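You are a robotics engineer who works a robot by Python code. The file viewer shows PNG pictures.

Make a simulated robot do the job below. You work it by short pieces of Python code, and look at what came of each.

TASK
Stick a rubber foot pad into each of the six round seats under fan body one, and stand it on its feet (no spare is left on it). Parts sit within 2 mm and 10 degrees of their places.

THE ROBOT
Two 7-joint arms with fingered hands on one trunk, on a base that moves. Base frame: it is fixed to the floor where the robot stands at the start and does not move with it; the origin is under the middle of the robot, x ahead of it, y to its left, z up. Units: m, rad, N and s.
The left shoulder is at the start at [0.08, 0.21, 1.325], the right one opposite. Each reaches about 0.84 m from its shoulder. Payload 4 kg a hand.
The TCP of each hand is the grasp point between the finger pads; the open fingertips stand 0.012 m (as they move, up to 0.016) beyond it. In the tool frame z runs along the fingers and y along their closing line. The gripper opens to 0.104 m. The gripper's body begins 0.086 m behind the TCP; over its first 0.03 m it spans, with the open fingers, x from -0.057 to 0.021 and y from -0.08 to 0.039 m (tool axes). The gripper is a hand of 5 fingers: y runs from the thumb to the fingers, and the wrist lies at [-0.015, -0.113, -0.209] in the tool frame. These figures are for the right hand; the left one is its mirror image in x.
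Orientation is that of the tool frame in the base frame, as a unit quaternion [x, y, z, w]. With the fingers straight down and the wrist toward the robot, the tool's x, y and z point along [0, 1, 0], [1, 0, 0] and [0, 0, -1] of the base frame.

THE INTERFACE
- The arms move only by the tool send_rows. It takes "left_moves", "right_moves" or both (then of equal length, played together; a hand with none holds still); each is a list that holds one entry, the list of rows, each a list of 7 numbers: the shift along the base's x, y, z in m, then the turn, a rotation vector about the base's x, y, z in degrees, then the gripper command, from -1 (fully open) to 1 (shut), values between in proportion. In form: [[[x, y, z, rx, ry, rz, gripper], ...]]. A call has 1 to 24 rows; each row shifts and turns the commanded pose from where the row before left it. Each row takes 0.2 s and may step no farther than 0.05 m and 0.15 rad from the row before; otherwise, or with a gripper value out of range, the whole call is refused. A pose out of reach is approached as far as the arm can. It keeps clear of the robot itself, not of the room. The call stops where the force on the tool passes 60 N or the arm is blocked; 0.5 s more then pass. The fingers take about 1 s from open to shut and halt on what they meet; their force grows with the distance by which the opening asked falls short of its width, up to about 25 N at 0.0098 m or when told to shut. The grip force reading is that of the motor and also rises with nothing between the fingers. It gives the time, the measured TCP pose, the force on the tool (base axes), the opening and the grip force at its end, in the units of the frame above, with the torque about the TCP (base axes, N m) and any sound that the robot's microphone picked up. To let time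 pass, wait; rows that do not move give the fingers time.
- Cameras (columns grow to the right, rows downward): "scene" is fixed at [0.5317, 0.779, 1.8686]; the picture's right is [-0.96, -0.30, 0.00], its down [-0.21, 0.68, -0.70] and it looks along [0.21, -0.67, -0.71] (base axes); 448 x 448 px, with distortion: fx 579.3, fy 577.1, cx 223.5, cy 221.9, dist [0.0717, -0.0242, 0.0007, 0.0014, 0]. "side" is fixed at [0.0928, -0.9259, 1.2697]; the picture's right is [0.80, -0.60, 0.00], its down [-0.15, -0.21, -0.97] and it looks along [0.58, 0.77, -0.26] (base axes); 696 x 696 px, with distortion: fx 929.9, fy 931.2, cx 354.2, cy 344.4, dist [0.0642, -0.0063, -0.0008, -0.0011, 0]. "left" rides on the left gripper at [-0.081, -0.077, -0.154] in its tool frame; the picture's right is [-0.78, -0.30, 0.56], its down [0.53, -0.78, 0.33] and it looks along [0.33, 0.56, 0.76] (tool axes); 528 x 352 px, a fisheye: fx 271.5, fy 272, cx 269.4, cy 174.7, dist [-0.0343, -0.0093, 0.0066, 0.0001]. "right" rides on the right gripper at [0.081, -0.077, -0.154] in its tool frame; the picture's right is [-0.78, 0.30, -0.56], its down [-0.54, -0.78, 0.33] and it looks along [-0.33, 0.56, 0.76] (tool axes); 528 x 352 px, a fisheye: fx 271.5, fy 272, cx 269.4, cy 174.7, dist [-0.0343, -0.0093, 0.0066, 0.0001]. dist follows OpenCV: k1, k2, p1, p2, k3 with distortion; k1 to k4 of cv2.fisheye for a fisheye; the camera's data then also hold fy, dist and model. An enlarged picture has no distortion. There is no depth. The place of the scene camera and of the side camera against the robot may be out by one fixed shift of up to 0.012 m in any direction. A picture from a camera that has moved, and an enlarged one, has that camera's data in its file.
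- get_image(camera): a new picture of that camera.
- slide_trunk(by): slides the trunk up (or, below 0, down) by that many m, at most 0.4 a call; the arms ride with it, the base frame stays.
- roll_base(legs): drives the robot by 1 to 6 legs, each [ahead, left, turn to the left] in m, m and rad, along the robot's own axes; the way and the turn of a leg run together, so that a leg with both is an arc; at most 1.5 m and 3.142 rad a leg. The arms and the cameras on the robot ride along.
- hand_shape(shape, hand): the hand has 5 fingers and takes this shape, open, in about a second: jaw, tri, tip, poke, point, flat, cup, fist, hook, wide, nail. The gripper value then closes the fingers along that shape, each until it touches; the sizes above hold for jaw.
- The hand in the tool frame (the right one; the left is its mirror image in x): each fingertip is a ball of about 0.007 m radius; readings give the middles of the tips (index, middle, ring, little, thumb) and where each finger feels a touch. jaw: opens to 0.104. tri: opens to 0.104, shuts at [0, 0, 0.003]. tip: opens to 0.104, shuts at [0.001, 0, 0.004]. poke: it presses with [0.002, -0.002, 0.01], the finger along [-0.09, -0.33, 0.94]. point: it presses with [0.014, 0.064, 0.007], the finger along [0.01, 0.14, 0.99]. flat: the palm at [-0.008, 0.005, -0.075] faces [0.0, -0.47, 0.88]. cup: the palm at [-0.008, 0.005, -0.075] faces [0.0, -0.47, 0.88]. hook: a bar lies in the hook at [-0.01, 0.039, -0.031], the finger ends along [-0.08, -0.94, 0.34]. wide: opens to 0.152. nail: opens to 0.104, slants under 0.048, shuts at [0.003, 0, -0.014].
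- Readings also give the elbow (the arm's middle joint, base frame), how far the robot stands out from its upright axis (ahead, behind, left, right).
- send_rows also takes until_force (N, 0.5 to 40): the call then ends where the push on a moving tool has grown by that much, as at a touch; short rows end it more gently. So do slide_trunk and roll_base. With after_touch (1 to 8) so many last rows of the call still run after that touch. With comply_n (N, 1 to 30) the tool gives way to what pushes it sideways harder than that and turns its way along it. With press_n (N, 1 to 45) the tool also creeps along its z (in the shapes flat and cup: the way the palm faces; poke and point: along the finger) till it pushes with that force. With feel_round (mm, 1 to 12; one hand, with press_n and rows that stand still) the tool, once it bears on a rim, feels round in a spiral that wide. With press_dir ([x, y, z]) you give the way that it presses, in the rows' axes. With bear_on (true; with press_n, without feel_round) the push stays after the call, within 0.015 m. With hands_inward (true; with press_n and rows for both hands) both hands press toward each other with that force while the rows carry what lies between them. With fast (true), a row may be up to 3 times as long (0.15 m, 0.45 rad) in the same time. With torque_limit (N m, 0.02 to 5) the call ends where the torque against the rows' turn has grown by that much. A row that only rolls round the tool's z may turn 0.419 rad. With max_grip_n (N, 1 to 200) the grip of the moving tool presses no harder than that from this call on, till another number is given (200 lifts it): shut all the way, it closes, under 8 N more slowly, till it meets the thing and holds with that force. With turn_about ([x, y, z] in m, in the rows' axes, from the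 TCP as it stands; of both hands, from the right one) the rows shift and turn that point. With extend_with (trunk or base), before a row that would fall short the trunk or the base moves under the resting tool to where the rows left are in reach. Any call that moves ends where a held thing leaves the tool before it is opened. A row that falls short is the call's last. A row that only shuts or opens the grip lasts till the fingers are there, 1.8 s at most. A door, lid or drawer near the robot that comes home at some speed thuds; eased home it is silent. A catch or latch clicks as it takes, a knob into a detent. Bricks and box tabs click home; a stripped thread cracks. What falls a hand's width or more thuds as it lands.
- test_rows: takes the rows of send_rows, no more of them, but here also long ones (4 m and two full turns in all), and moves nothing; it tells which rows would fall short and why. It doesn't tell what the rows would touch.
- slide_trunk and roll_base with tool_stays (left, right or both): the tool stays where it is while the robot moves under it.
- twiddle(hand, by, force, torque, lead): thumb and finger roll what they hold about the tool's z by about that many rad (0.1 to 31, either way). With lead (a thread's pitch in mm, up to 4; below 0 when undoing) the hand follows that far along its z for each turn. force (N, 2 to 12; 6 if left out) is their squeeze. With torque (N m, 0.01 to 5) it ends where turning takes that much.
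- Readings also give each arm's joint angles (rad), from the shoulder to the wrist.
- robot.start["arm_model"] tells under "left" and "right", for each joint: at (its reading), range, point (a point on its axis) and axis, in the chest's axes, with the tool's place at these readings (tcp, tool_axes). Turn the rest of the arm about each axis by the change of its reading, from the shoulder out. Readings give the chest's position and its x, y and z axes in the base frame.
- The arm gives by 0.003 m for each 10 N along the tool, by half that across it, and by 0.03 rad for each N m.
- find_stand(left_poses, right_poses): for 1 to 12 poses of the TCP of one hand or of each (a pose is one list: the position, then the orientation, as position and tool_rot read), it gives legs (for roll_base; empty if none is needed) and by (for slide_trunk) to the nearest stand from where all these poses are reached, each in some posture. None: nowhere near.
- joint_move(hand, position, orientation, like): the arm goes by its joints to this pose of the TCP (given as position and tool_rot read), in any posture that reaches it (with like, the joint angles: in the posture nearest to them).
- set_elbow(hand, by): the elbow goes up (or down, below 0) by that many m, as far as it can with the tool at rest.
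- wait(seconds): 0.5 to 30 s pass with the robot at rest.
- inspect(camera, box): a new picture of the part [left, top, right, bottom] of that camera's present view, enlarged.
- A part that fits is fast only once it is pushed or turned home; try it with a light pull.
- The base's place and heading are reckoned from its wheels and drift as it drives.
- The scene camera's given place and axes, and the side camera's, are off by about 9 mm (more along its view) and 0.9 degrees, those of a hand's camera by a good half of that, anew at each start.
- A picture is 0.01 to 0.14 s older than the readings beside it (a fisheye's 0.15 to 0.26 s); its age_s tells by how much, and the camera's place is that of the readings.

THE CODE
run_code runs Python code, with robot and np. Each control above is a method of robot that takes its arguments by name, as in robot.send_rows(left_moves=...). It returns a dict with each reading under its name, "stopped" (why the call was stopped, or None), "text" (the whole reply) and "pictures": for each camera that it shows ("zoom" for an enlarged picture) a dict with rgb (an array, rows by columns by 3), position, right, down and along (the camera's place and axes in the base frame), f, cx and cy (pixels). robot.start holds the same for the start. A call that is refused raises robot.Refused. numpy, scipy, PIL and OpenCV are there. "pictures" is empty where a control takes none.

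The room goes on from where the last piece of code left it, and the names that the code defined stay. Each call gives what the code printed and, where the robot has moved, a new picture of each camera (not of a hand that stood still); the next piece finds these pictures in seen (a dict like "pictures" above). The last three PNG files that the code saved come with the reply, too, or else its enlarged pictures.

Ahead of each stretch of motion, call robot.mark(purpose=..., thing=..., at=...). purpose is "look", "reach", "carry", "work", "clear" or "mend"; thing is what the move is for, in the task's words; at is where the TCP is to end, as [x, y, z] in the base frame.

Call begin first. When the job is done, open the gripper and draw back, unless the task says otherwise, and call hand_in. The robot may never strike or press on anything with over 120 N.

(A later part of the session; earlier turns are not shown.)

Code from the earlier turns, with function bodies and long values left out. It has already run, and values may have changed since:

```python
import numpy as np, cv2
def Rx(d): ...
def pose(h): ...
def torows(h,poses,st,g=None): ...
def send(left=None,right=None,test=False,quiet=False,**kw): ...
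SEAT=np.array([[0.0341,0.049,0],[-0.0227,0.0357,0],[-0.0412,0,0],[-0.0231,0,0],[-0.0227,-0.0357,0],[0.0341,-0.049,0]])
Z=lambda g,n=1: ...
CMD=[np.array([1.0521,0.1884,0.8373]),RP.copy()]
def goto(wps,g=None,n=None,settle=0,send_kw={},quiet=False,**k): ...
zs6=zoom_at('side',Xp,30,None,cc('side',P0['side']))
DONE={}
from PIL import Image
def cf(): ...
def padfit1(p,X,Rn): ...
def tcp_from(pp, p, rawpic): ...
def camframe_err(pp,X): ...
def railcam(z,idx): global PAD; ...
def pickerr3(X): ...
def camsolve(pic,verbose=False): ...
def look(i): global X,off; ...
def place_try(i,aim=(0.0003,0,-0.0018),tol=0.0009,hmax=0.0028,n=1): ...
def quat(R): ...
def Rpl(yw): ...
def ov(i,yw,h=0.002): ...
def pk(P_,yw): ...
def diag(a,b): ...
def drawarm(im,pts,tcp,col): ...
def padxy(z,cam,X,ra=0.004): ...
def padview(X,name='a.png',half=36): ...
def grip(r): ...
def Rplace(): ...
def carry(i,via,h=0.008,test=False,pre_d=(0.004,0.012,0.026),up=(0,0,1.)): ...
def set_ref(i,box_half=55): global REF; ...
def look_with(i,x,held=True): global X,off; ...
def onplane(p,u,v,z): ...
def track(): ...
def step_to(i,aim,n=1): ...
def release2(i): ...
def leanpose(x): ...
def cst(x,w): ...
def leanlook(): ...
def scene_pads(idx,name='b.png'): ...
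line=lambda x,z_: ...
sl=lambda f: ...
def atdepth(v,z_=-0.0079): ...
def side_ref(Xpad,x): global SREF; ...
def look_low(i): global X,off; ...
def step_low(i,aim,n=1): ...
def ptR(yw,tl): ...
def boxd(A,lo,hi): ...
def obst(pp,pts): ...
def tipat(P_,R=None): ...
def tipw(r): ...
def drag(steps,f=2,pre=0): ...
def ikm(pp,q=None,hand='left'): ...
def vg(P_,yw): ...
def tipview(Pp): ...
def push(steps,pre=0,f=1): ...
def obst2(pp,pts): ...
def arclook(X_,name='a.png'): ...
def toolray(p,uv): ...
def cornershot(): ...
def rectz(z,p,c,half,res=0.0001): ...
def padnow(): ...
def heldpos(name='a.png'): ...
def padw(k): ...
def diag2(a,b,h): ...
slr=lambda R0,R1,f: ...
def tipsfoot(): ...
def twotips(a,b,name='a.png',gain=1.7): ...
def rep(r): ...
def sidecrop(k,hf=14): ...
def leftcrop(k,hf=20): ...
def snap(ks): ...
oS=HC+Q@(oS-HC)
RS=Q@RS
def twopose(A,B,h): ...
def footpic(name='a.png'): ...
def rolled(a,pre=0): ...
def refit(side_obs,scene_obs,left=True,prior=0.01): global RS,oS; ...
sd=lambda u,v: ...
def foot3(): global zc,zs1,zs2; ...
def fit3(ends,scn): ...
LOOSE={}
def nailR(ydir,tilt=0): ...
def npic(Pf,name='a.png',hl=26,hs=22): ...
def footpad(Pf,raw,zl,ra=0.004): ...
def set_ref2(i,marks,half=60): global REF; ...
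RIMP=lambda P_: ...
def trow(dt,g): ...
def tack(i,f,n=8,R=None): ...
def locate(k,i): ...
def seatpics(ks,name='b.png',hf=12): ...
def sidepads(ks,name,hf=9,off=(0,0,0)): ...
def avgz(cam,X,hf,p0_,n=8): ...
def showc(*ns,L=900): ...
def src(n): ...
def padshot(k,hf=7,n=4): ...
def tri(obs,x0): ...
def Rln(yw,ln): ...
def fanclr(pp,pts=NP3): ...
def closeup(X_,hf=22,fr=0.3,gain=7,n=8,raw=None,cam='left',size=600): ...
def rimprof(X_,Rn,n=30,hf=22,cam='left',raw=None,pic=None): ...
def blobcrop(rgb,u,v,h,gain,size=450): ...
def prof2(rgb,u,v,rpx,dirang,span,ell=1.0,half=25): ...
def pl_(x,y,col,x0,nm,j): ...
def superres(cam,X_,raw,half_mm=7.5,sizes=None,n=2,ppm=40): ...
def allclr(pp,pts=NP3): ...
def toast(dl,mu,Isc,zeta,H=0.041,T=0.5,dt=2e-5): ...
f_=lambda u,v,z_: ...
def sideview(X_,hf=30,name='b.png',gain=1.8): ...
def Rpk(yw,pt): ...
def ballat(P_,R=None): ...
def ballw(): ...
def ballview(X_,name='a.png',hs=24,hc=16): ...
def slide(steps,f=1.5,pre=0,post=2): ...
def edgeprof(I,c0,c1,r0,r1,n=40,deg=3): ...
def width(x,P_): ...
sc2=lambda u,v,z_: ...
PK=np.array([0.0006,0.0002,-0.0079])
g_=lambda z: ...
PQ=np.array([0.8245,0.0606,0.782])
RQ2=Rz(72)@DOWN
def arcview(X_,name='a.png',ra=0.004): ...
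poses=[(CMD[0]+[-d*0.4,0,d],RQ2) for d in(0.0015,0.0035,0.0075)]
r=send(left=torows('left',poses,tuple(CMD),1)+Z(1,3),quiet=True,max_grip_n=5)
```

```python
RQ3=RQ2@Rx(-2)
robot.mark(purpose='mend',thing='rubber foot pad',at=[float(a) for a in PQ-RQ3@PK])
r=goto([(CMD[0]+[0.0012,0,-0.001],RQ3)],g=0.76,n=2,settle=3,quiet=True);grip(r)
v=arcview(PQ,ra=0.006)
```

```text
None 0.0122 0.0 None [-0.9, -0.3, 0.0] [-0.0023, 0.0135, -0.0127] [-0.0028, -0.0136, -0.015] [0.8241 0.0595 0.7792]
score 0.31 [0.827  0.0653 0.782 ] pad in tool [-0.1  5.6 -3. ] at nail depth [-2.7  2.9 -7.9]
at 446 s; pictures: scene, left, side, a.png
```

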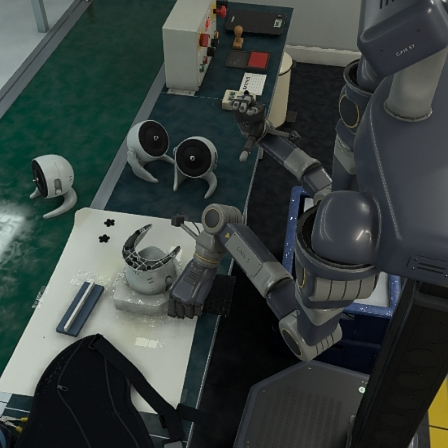

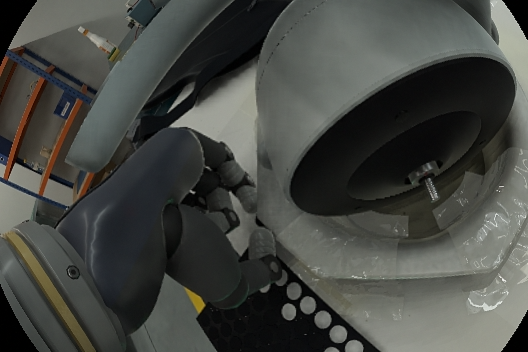

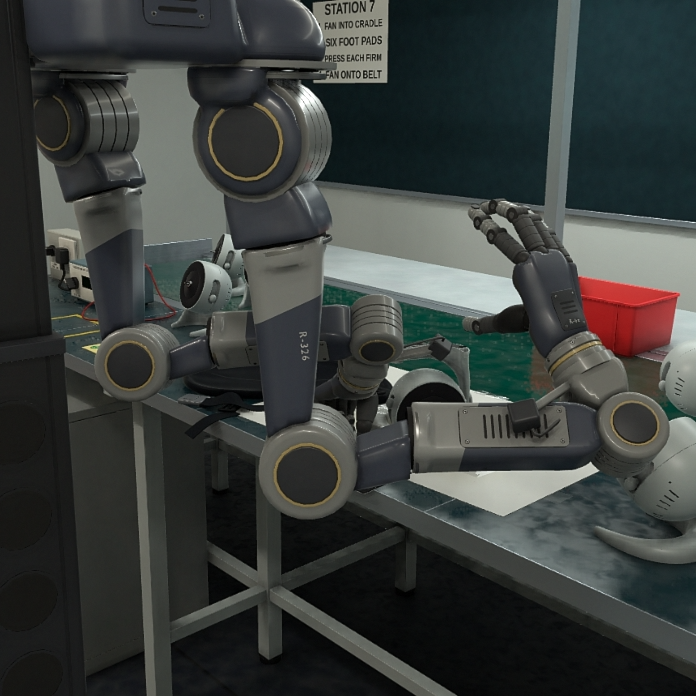

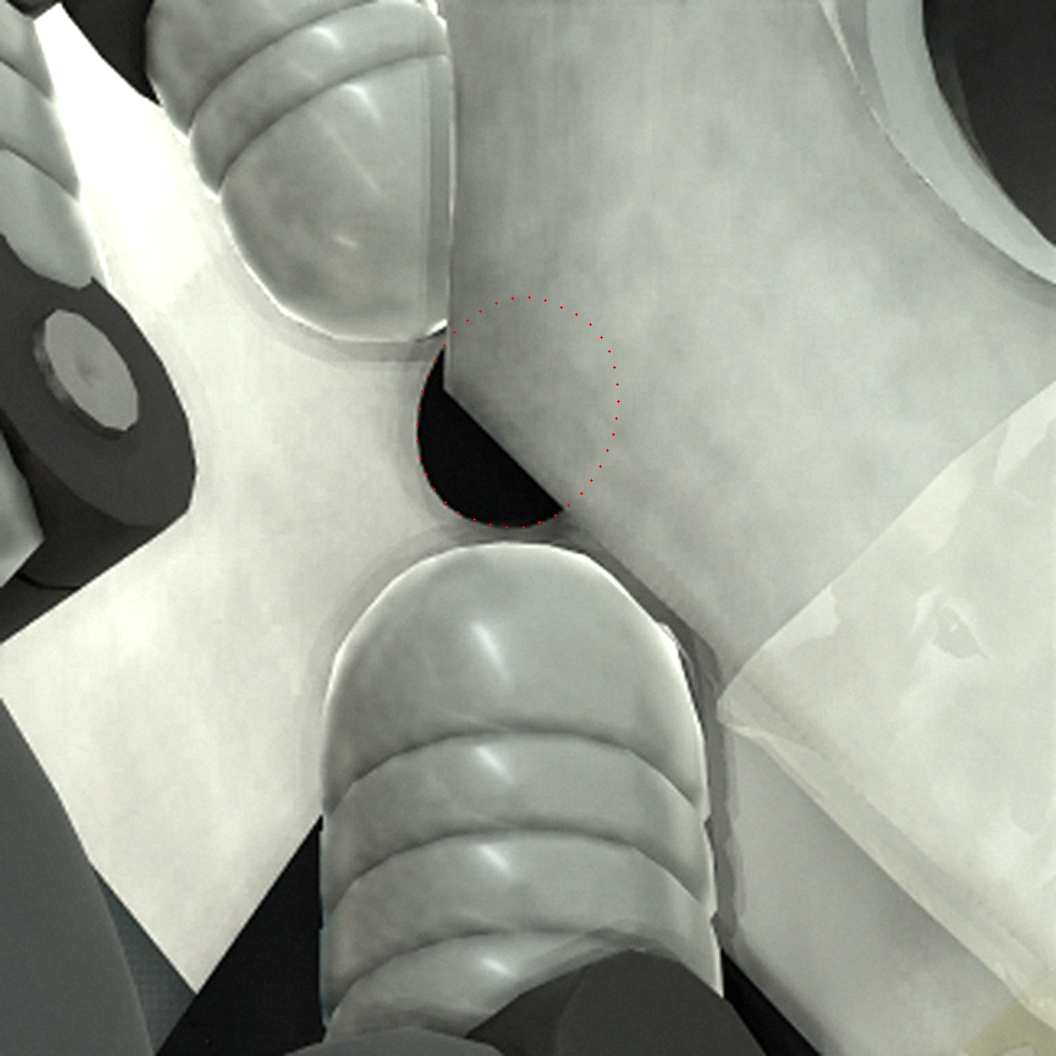

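```python
PQ=np.array([0.827,0.0653,0.782]);RQ3=RQ2@Rx(-1.2)
d=RQ2@np.array([-0.0009,0.006,0.0])
r=goto([(CMD[0]+d*0.8+[0,0,-0.0003],RQ3),(CMD[0]+d+[0,0,-0.003],RQ3)],g=0.76,n=3,settle=1,quiet=True)
r=send(left=Z(0.76,7),press_n=4,bear_on=True,quiet=True);print(r['stopped'],r['left_mean force'],r.get('left_touch'),r['left_fingertips'][0],r['left_fingertips'][4],pose('left')[0])
v=arcview(PQ)
```

```text
None [-0.08, 0.19, 2.53] [[-0.0062, 0.0093, -0.0071], None, None, None, [-0.0025, -0.0154, -0.0082]] [-0.0024, 0.0132, -0.0145] [-0.0028, -0.0136, -0.015] [0.8263 0.0654 0.7734]
score 0.02 [0.8237 0.0635 0.782 ] pad in tool [ 2.8 -2.4 -7.9] at nail depth [ 2.8 -2.4 -7.9]
at 449 s; pictures: scene, left, side, a.png
```

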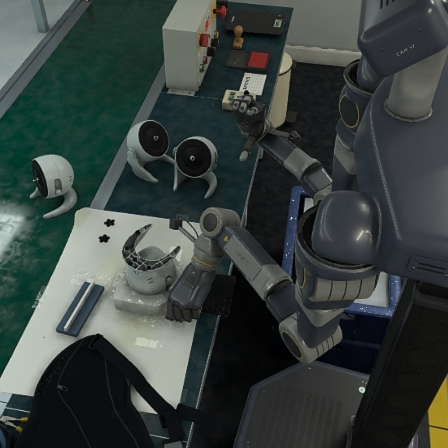

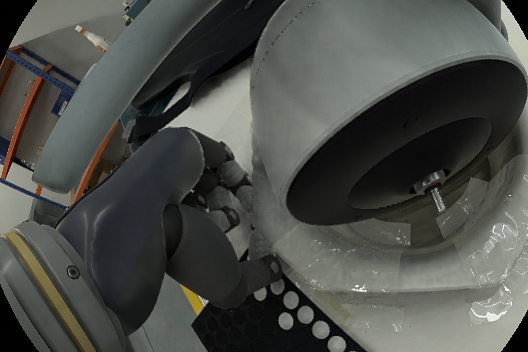

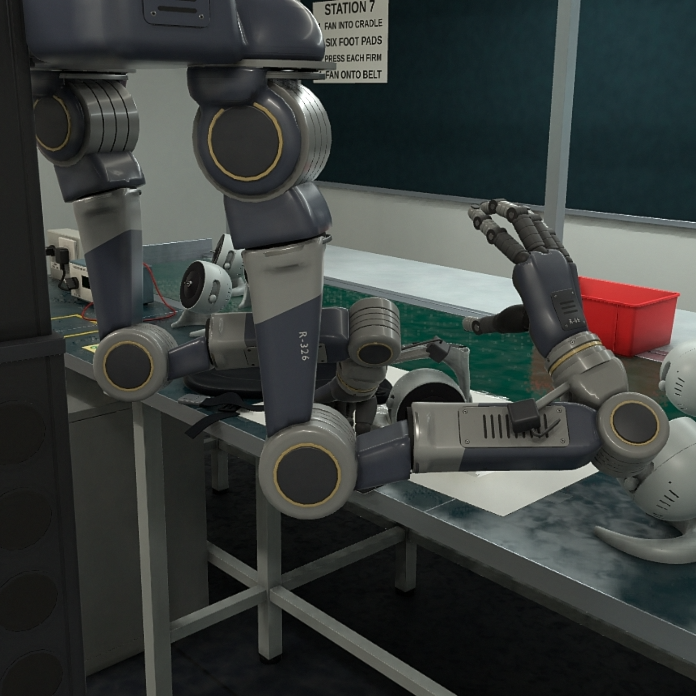

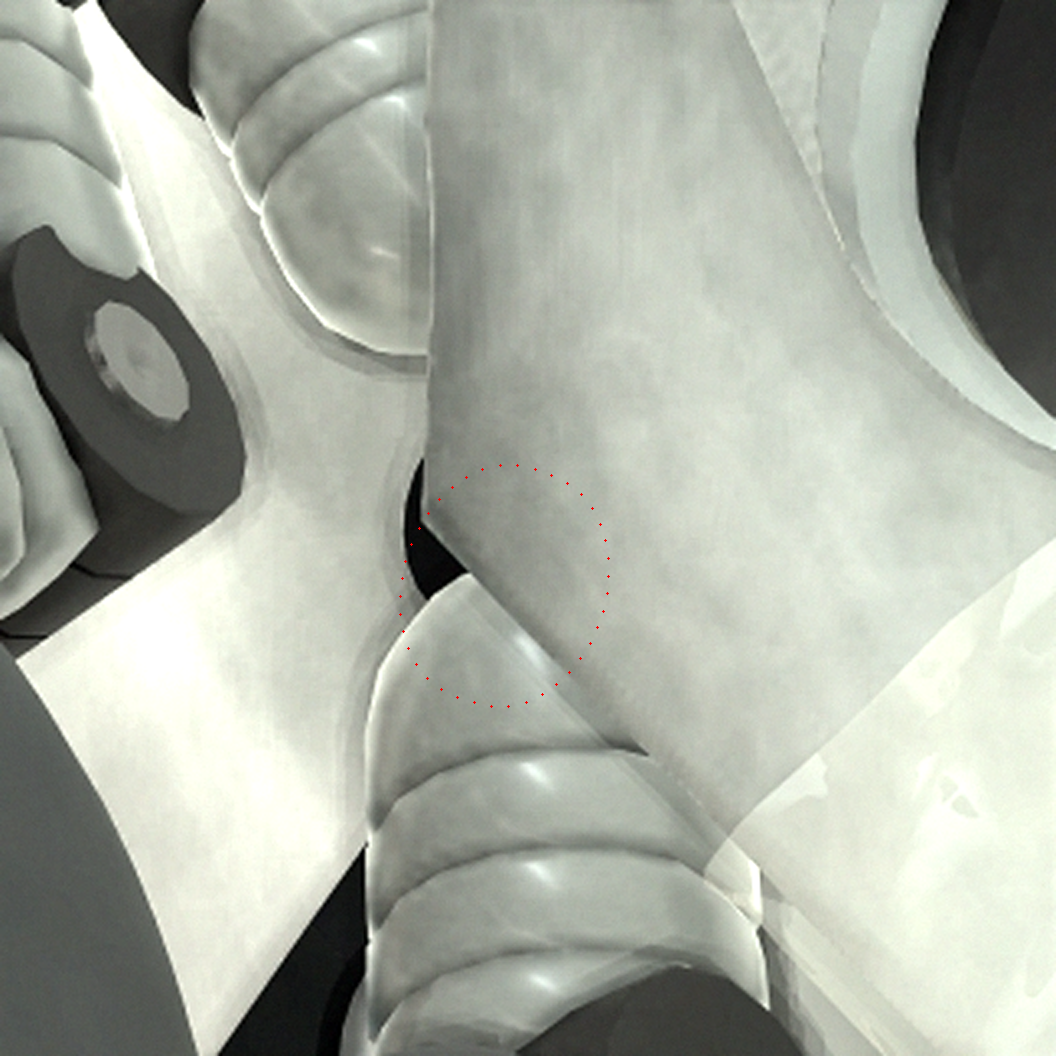

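```python
import linecache
ks=sorted(int(k[4:]) for k in linecache.cache if k.startswith('code') and k[4:].isdigit())
print(ks[-5:])
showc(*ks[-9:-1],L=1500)
raw,z,zs=padview(PQ,'a.png',30)
print(pose('left')[0],CMD[0])
```

```text
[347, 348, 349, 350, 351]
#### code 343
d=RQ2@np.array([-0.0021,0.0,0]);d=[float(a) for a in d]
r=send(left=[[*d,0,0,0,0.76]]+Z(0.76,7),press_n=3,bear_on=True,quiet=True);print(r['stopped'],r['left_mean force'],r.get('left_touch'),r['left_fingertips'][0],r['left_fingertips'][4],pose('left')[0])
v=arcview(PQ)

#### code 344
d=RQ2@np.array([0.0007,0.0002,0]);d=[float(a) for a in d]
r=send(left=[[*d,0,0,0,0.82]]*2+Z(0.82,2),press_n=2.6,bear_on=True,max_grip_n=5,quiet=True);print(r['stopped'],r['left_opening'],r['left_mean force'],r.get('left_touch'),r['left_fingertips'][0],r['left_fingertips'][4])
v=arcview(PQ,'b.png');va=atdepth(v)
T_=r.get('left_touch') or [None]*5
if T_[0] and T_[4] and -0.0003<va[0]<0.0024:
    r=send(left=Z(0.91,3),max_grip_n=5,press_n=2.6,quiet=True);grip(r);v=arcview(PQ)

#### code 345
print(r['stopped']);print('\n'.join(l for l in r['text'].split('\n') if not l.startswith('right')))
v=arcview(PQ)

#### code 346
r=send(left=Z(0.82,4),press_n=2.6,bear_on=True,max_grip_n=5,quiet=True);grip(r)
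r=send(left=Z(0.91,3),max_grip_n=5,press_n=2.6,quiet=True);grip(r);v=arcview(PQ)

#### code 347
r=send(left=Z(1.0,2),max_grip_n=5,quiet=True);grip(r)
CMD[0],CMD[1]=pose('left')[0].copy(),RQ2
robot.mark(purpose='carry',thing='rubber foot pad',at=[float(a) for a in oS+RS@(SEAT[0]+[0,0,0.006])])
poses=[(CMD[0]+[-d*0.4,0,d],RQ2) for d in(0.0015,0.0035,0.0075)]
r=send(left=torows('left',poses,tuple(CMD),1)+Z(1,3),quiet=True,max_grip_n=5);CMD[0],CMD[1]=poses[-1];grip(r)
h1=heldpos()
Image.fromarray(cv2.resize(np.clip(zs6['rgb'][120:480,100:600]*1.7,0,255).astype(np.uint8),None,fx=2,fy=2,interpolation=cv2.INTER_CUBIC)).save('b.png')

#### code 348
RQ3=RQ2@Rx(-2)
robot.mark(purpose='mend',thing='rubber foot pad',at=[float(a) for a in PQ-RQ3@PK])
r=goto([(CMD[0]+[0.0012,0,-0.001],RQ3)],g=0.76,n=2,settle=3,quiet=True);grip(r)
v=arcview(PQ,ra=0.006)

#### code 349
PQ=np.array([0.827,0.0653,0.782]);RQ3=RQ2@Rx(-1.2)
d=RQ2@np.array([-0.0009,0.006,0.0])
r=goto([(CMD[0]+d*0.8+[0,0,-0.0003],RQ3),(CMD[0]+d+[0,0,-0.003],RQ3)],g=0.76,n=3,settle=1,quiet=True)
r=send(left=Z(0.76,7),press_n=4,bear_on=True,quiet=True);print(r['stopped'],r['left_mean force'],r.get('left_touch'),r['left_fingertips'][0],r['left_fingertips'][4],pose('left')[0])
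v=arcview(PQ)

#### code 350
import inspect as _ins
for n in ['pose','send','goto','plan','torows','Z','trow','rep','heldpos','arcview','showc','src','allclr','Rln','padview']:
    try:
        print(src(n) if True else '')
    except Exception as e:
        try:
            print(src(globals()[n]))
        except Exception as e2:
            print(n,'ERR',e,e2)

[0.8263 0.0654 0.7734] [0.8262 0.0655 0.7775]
at 449 s; pictures: a.png
```

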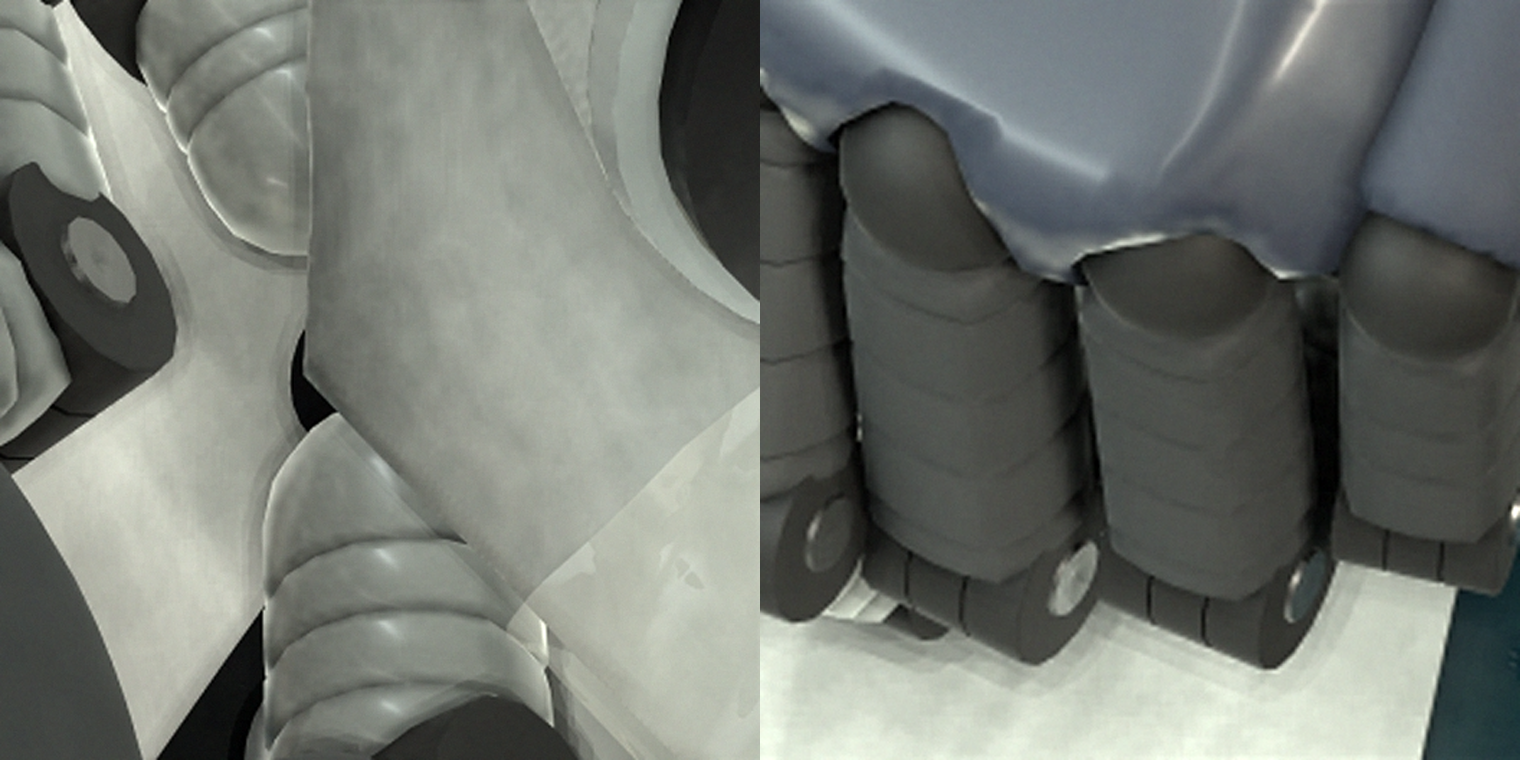

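```python
robot.mark(purpose='reach',thing='rubber foot pad',at=[float(a) for a in pose('left')[0]])
d=RQ3@np.array([0.0004,0,0]);d=[float(a) for a in d]
r=send(left=[[*d,0,0,0,0.76]]+Z(0.76,5),press_n=4,bear_on=True,quiet=True);print(r['stopped'],r['left_mean force'],r.get('left_touch'),r['left_fingertips'][0],r['left_fingertips'][4],pose('left')[0])
T_=r.get('left_touch') or [None]*5
if T_[0] and T_[4] and not r['stopped']:
    r=send(left=Z(1.0,7),max_grip_n=5,press_n=3.5,quiet=True);grip(r)
raw,z,zs=padview(PQ,'a.png',30)
```

```text
None [0.64, 0.41, 3.82] [[-0.0065, 0.0091, -0.0068], None, None, None, [-0.0022, -0.0169, -0.008]] [-0.0023, 0.0136, -0.014] [-0.0028, -0.0136, -0.015] [0.8264 0.0653 0.7735]
None 0.0061 4.4 [[-0.0018, 0.0062, -0.0081], None, None, None, [-0.0005, -0.008, -0.0081]] [0.1, -0.1, 3.8] [-0.004, 0.0094, -0.0143] [-0.0032, -0.0124, -0.0155] [0.8261 0.0653 0.7734]
at 452 s; pictures: scene, left, side, a.png
```

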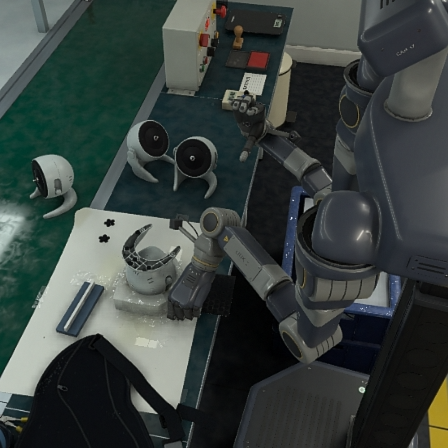

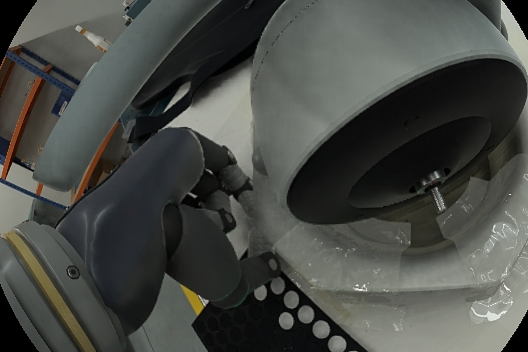

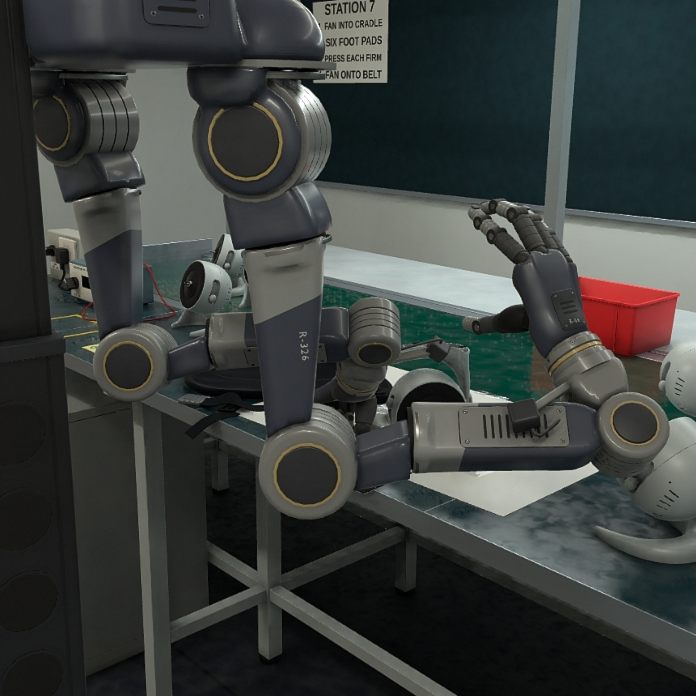

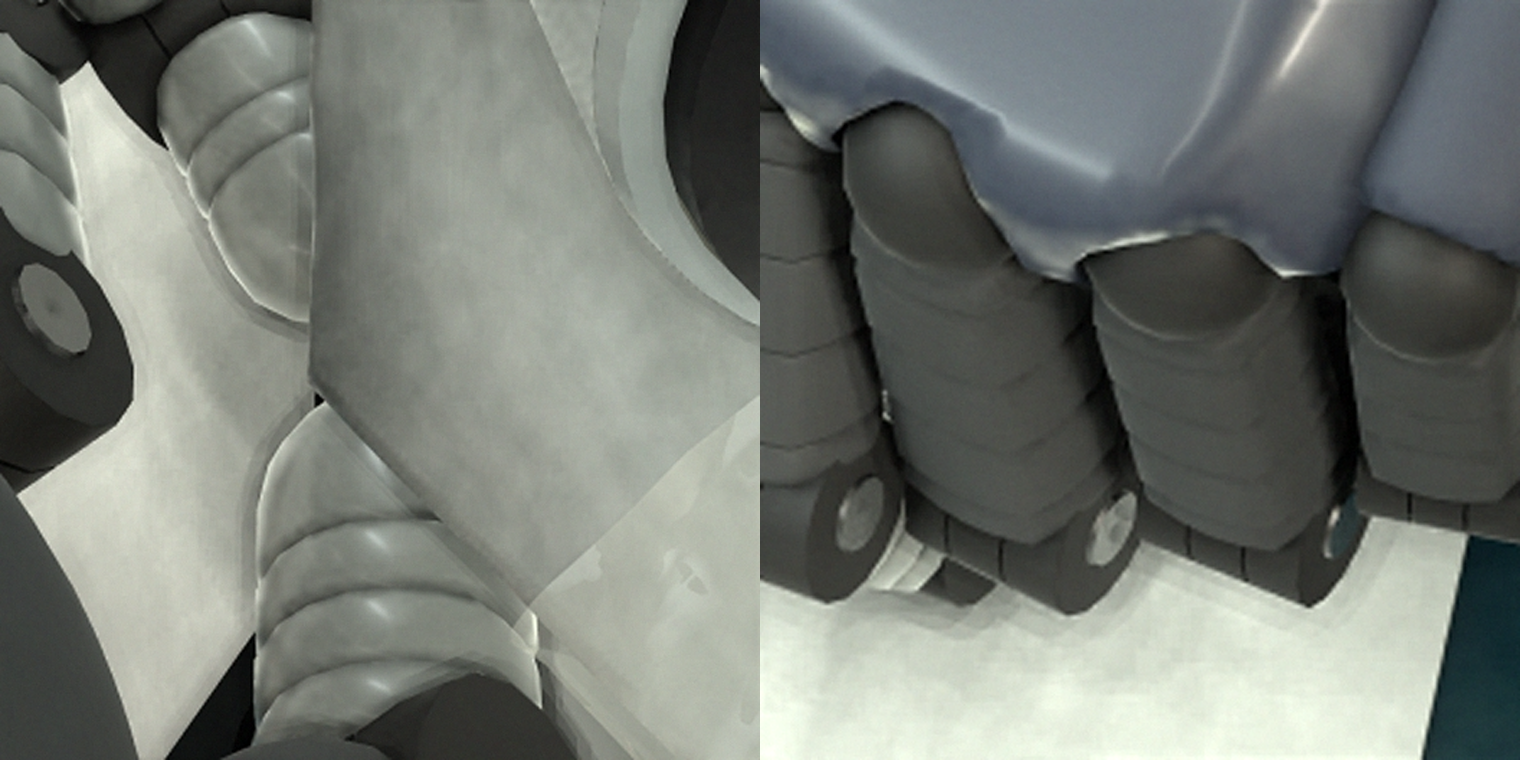

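```python
CMD[0],CMD[1]=pose('left')[0].copy(),RQ3
robot.mark(purpose='carry',thing='rubber foot pad',at=[float(a) for a in oS+RS@(SEAT[0]+[0,0,0.006])])
poses=[(CMD[0]+[-d*0.4,0,d],RQ3) for d in(0.0015,0.0035,0.0075,0.0125)]
r=send(left=torows('left',poses,tuple(CMD),1)+Z(1,3),quiet=True,max_grip_n=5);CMD[0],CMD[1]=poses[-1];grip(r)
h1=heldpos()
```

```text
None 0.006 3.2 [[-0.001, 0.0041, -0.0079], None, None, None, [-0.0008, -0.0073, -0.0076]] [0.0, 0.0, 0.1] [-0.004, 0.0094, -0.0143] [-0.003, -0.0111, -0.0158] [0.8202 0.0648 0.7846]
held pad score 0.39 tool xy mm [ 0.04 -1.24]
at 453 s; pictures: scene, left, side, a.png
```

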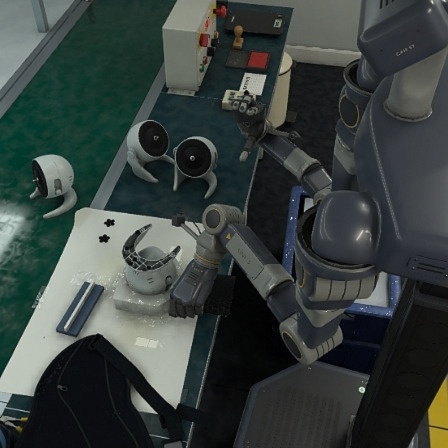

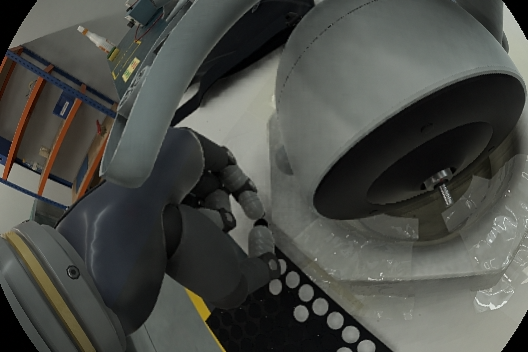

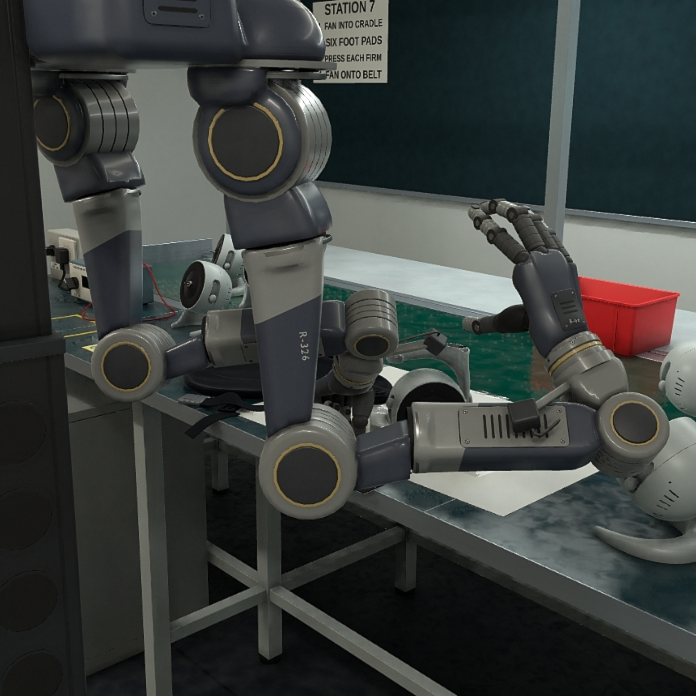

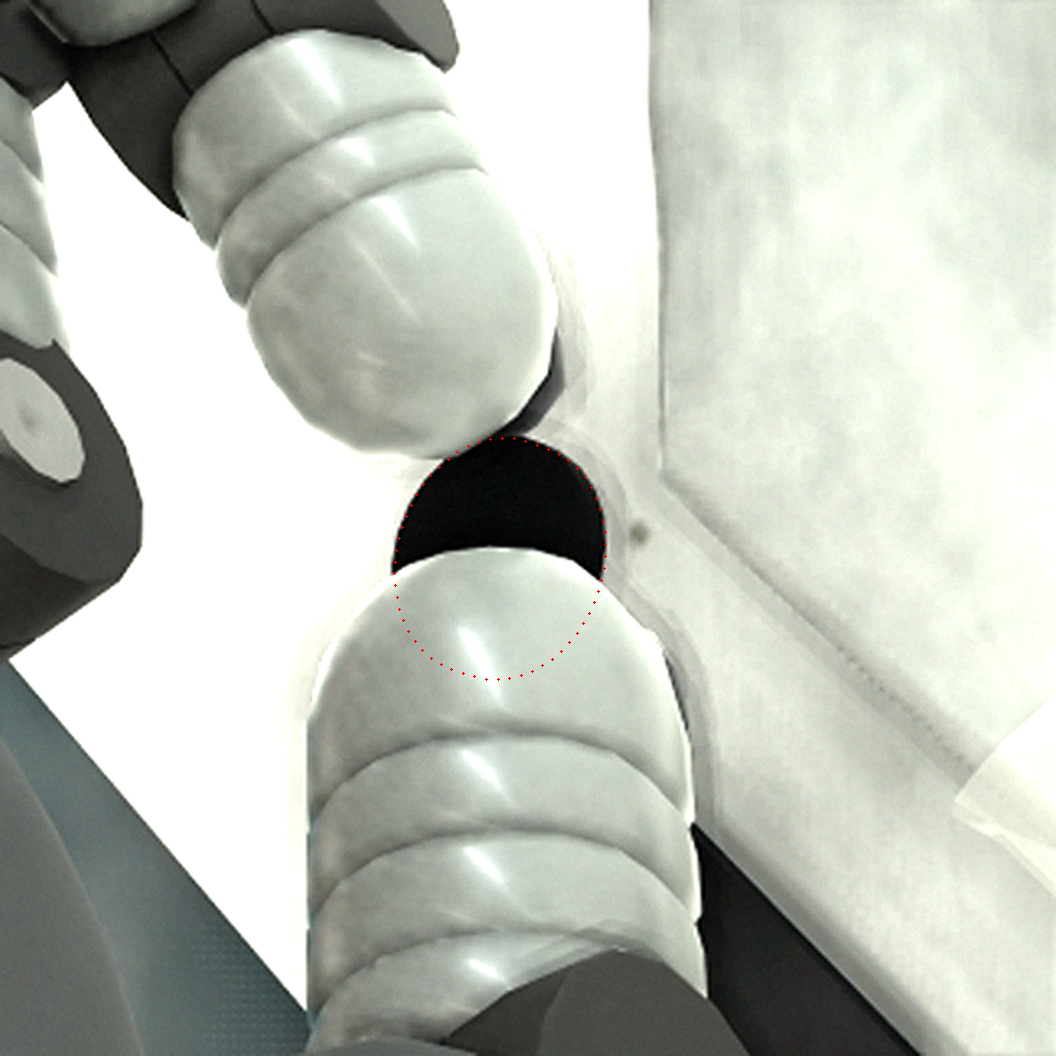

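```python
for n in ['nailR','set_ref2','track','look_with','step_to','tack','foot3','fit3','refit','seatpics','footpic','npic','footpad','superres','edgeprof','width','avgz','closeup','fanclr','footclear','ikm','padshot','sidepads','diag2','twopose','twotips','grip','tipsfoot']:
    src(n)
print(np.round(np.array(SEAT)*1e3,1),DONE,LOOSE)
```

```text
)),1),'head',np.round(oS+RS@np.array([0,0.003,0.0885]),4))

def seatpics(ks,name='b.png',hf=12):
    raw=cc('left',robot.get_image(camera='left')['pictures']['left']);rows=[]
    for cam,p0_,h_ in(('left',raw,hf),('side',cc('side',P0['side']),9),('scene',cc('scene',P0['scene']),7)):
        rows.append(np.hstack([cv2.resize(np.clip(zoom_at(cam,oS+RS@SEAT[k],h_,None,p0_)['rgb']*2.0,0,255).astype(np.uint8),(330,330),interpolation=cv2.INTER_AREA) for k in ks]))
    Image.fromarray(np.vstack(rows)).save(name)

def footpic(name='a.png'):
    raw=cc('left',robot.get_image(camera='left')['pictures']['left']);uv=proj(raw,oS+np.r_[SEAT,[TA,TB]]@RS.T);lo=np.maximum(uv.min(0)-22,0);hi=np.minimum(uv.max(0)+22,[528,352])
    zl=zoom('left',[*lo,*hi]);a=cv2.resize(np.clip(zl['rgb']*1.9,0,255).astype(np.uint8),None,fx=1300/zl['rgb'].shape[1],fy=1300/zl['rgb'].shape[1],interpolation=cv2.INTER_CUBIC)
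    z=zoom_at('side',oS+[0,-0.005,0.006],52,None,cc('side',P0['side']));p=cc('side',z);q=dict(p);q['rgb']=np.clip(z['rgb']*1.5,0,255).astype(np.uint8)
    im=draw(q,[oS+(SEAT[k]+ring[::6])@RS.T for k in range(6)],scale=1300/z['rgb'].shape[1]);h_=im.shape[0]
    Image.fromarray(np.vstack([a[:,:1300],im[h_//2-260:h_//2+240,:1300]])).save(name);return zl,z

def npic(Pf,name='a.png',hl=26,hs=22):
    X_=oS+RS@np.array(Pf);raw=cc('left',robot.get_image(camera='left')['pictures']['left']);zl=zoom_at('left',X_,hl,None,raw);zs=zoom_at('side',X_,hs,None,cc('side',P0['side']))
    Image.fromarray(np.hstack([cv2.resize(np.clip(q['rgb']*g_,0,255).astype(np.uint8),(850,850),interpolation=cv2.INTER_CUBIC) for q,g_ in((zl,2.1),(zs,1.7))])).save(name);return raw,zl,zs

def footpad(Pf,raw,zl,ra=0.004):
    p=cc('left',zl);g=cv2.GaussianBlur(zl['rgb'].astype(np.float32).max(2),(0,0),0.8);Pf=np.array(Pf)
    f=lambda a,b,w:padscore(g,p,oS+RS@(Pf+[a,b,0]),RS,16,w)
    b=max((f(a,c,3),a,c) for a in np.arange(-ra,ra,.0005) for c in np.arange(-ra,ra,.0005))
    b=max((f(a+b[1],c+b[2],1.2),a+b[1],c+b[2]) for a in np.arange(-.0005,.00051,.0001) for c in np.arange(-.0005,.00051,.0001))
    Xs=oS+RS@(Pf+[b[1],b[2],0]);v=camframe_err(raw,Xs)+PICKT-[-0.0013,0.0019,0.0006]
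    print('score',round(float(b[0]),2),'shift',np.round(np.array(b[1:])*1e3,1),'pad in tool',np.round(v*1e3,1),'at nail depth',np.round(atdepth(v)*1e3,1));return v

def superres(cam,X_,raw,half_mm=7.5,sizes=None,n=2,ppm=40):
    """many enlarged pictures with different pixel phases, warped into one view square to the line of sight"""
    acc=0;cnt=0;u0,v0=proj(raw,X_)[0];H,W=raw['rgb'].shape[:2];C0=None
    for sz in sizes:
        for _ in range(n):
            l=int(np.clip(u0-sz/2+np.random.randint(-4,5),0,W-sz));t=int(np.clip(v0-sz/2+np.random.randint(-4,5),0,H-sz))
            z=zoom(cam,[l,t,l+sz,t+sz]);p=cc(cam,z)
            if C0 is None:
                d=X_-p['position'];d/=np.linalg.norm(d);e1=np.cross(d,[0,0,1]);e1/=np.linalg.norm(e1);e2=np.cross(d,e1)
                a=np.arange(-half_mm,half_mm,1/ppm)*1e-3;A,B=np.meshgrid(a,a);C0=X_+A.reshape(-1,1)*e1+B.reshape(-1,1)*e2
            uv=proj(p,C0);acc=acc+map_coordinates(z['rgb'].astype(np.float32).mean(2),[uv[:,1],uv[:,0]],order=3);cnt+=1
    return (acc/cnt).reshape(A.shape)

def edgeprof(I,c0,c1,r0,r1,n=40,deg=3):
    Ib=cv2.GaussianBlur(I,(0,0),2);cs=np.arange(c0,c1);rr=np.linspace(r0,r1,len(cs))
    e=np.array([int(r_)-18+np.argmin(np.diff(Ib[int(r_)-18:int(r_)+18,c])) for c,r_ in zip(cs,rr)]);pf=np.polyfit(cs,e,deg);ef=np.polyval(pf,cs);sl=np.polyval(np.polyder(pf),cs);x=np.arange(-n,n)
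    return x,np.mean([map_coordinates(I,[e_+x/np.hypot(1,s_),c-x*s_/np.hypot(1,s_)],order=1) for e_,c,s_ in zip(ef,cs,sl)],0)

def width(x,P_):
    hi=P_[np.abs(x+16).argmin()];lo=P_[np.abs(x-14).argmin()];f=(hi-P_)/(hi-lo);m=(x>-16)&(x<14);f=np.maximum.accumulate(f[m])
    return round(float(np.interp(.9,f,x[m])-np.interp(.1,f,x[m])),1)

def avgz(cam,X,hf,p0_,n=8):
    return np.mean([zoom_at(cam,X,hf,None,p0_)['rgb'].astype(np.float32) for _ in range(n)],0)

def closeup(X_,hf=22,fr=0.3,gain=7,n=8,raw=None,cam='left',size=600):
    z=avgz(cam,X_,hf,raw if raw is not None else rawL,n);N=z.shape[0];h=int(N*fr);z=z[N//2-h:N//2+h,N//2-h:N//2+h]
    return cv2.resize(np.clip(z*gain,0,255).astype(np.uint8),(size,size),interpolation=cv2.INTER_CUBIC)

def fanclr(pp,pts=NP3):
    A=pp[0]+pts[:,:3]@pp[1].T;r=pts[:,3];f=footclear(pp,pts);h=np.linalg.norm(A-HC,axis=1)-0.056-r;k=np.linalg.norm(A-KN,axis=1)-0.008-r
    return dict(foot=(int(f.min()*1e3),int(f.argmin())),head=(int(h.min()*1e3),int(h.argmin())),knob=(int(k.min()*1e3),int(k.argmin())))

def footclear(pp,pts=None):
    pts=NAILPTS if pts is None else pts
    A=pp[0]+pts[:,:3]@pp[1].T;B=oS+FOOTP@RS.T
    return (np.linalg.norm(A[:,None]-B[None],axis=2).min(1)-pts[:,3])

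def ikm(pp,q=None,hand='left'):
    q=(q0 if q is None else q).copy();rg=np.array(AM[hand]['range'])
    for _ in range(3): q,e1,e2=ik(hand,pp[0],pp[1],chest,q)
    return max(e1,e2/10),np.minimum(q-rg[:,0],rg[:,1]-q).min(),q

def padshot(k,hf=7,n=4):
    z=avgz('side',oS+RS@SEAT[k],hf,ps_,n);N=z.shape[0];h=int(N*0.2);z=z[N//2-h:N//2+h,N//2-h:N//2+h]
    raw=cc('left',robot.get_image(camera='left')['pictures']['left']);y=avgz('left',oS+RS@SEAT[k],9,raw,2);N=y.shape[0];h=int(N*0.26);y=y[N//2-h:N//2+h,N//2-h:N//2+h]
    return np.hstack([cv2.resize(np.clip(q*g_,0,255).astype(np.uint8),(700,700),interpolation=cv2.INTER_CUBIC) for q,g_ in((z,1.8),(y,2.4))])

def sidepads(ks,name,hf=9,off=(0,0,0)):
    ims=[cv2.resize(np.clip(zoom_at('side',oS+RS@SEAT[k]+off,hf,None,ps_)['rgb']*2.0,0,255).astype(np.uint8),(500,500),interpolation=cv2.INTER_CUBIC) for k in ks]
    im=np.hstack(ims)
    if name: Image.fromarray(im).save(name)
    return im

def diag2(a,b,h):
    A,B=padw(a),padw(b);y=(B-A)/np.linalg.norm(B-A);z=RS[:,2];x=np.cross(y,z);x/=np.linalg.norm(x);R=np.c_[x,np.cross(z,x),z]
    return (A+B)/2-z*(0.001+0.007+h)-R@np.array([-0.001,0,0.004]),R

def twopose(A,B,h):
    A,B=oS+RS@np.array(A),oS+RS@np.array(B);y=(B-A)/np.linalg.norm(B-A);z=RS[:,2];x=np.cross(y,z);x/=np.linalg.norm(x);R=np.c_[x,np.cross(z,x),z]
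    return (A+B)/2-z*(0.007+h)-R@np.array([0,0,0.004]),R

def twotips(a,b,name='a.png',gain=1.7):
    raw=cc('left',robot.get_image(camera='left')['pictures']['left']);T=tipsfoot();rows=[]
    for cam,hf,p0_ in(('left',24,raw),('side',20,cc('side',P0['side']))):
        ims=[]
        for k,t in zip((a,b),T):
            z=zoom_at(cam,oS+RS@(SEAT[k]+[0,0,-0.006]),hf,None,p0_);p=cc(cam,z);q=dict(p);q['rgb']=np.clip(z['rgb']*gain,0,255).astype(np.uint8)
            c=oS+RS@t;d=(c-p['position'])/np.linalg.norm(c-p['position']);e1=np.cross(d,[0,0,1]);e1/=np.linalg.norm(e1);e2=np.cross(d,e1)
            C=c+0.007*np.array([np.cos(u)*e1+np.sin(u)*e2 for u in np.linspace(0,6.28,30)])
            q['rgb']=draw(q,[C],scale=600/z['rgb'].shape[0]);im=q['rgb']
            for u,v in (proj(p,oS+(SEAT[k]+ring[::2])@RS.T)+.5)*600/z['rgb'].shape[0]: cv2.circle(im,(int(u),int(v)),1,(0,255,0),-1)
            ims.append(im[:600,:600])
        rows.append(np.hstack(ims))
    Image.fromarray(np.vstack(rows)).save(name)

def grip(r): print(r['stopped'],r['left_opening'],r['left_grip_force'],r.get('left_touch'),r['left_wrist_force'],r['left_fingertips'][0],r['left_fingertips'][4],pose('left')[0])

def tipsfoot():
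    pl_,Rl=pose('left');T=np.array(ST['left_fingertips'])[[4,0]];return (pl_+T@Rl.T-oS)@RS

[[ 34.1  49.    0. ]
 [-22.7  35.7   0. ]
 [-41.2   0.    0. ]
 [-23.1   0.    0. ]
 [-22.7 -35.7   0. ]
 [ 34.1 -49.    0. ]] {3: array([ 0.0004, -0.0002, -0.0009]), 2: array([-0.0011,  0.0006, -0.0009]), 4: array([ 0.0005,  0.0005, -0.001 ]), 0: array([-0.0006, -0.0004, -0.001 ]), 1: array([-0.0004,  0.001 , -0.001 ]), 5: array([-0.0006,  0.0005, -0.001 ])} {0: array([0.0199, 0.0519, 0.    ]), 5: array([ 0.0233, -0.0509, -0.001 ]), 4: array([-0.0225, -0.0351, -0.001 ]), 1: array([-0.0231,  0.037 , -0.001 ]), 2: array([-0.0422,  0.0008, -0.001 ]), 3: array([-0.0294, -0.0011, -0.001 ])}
at 453 s; pictures: none, as the robot has not moved
```

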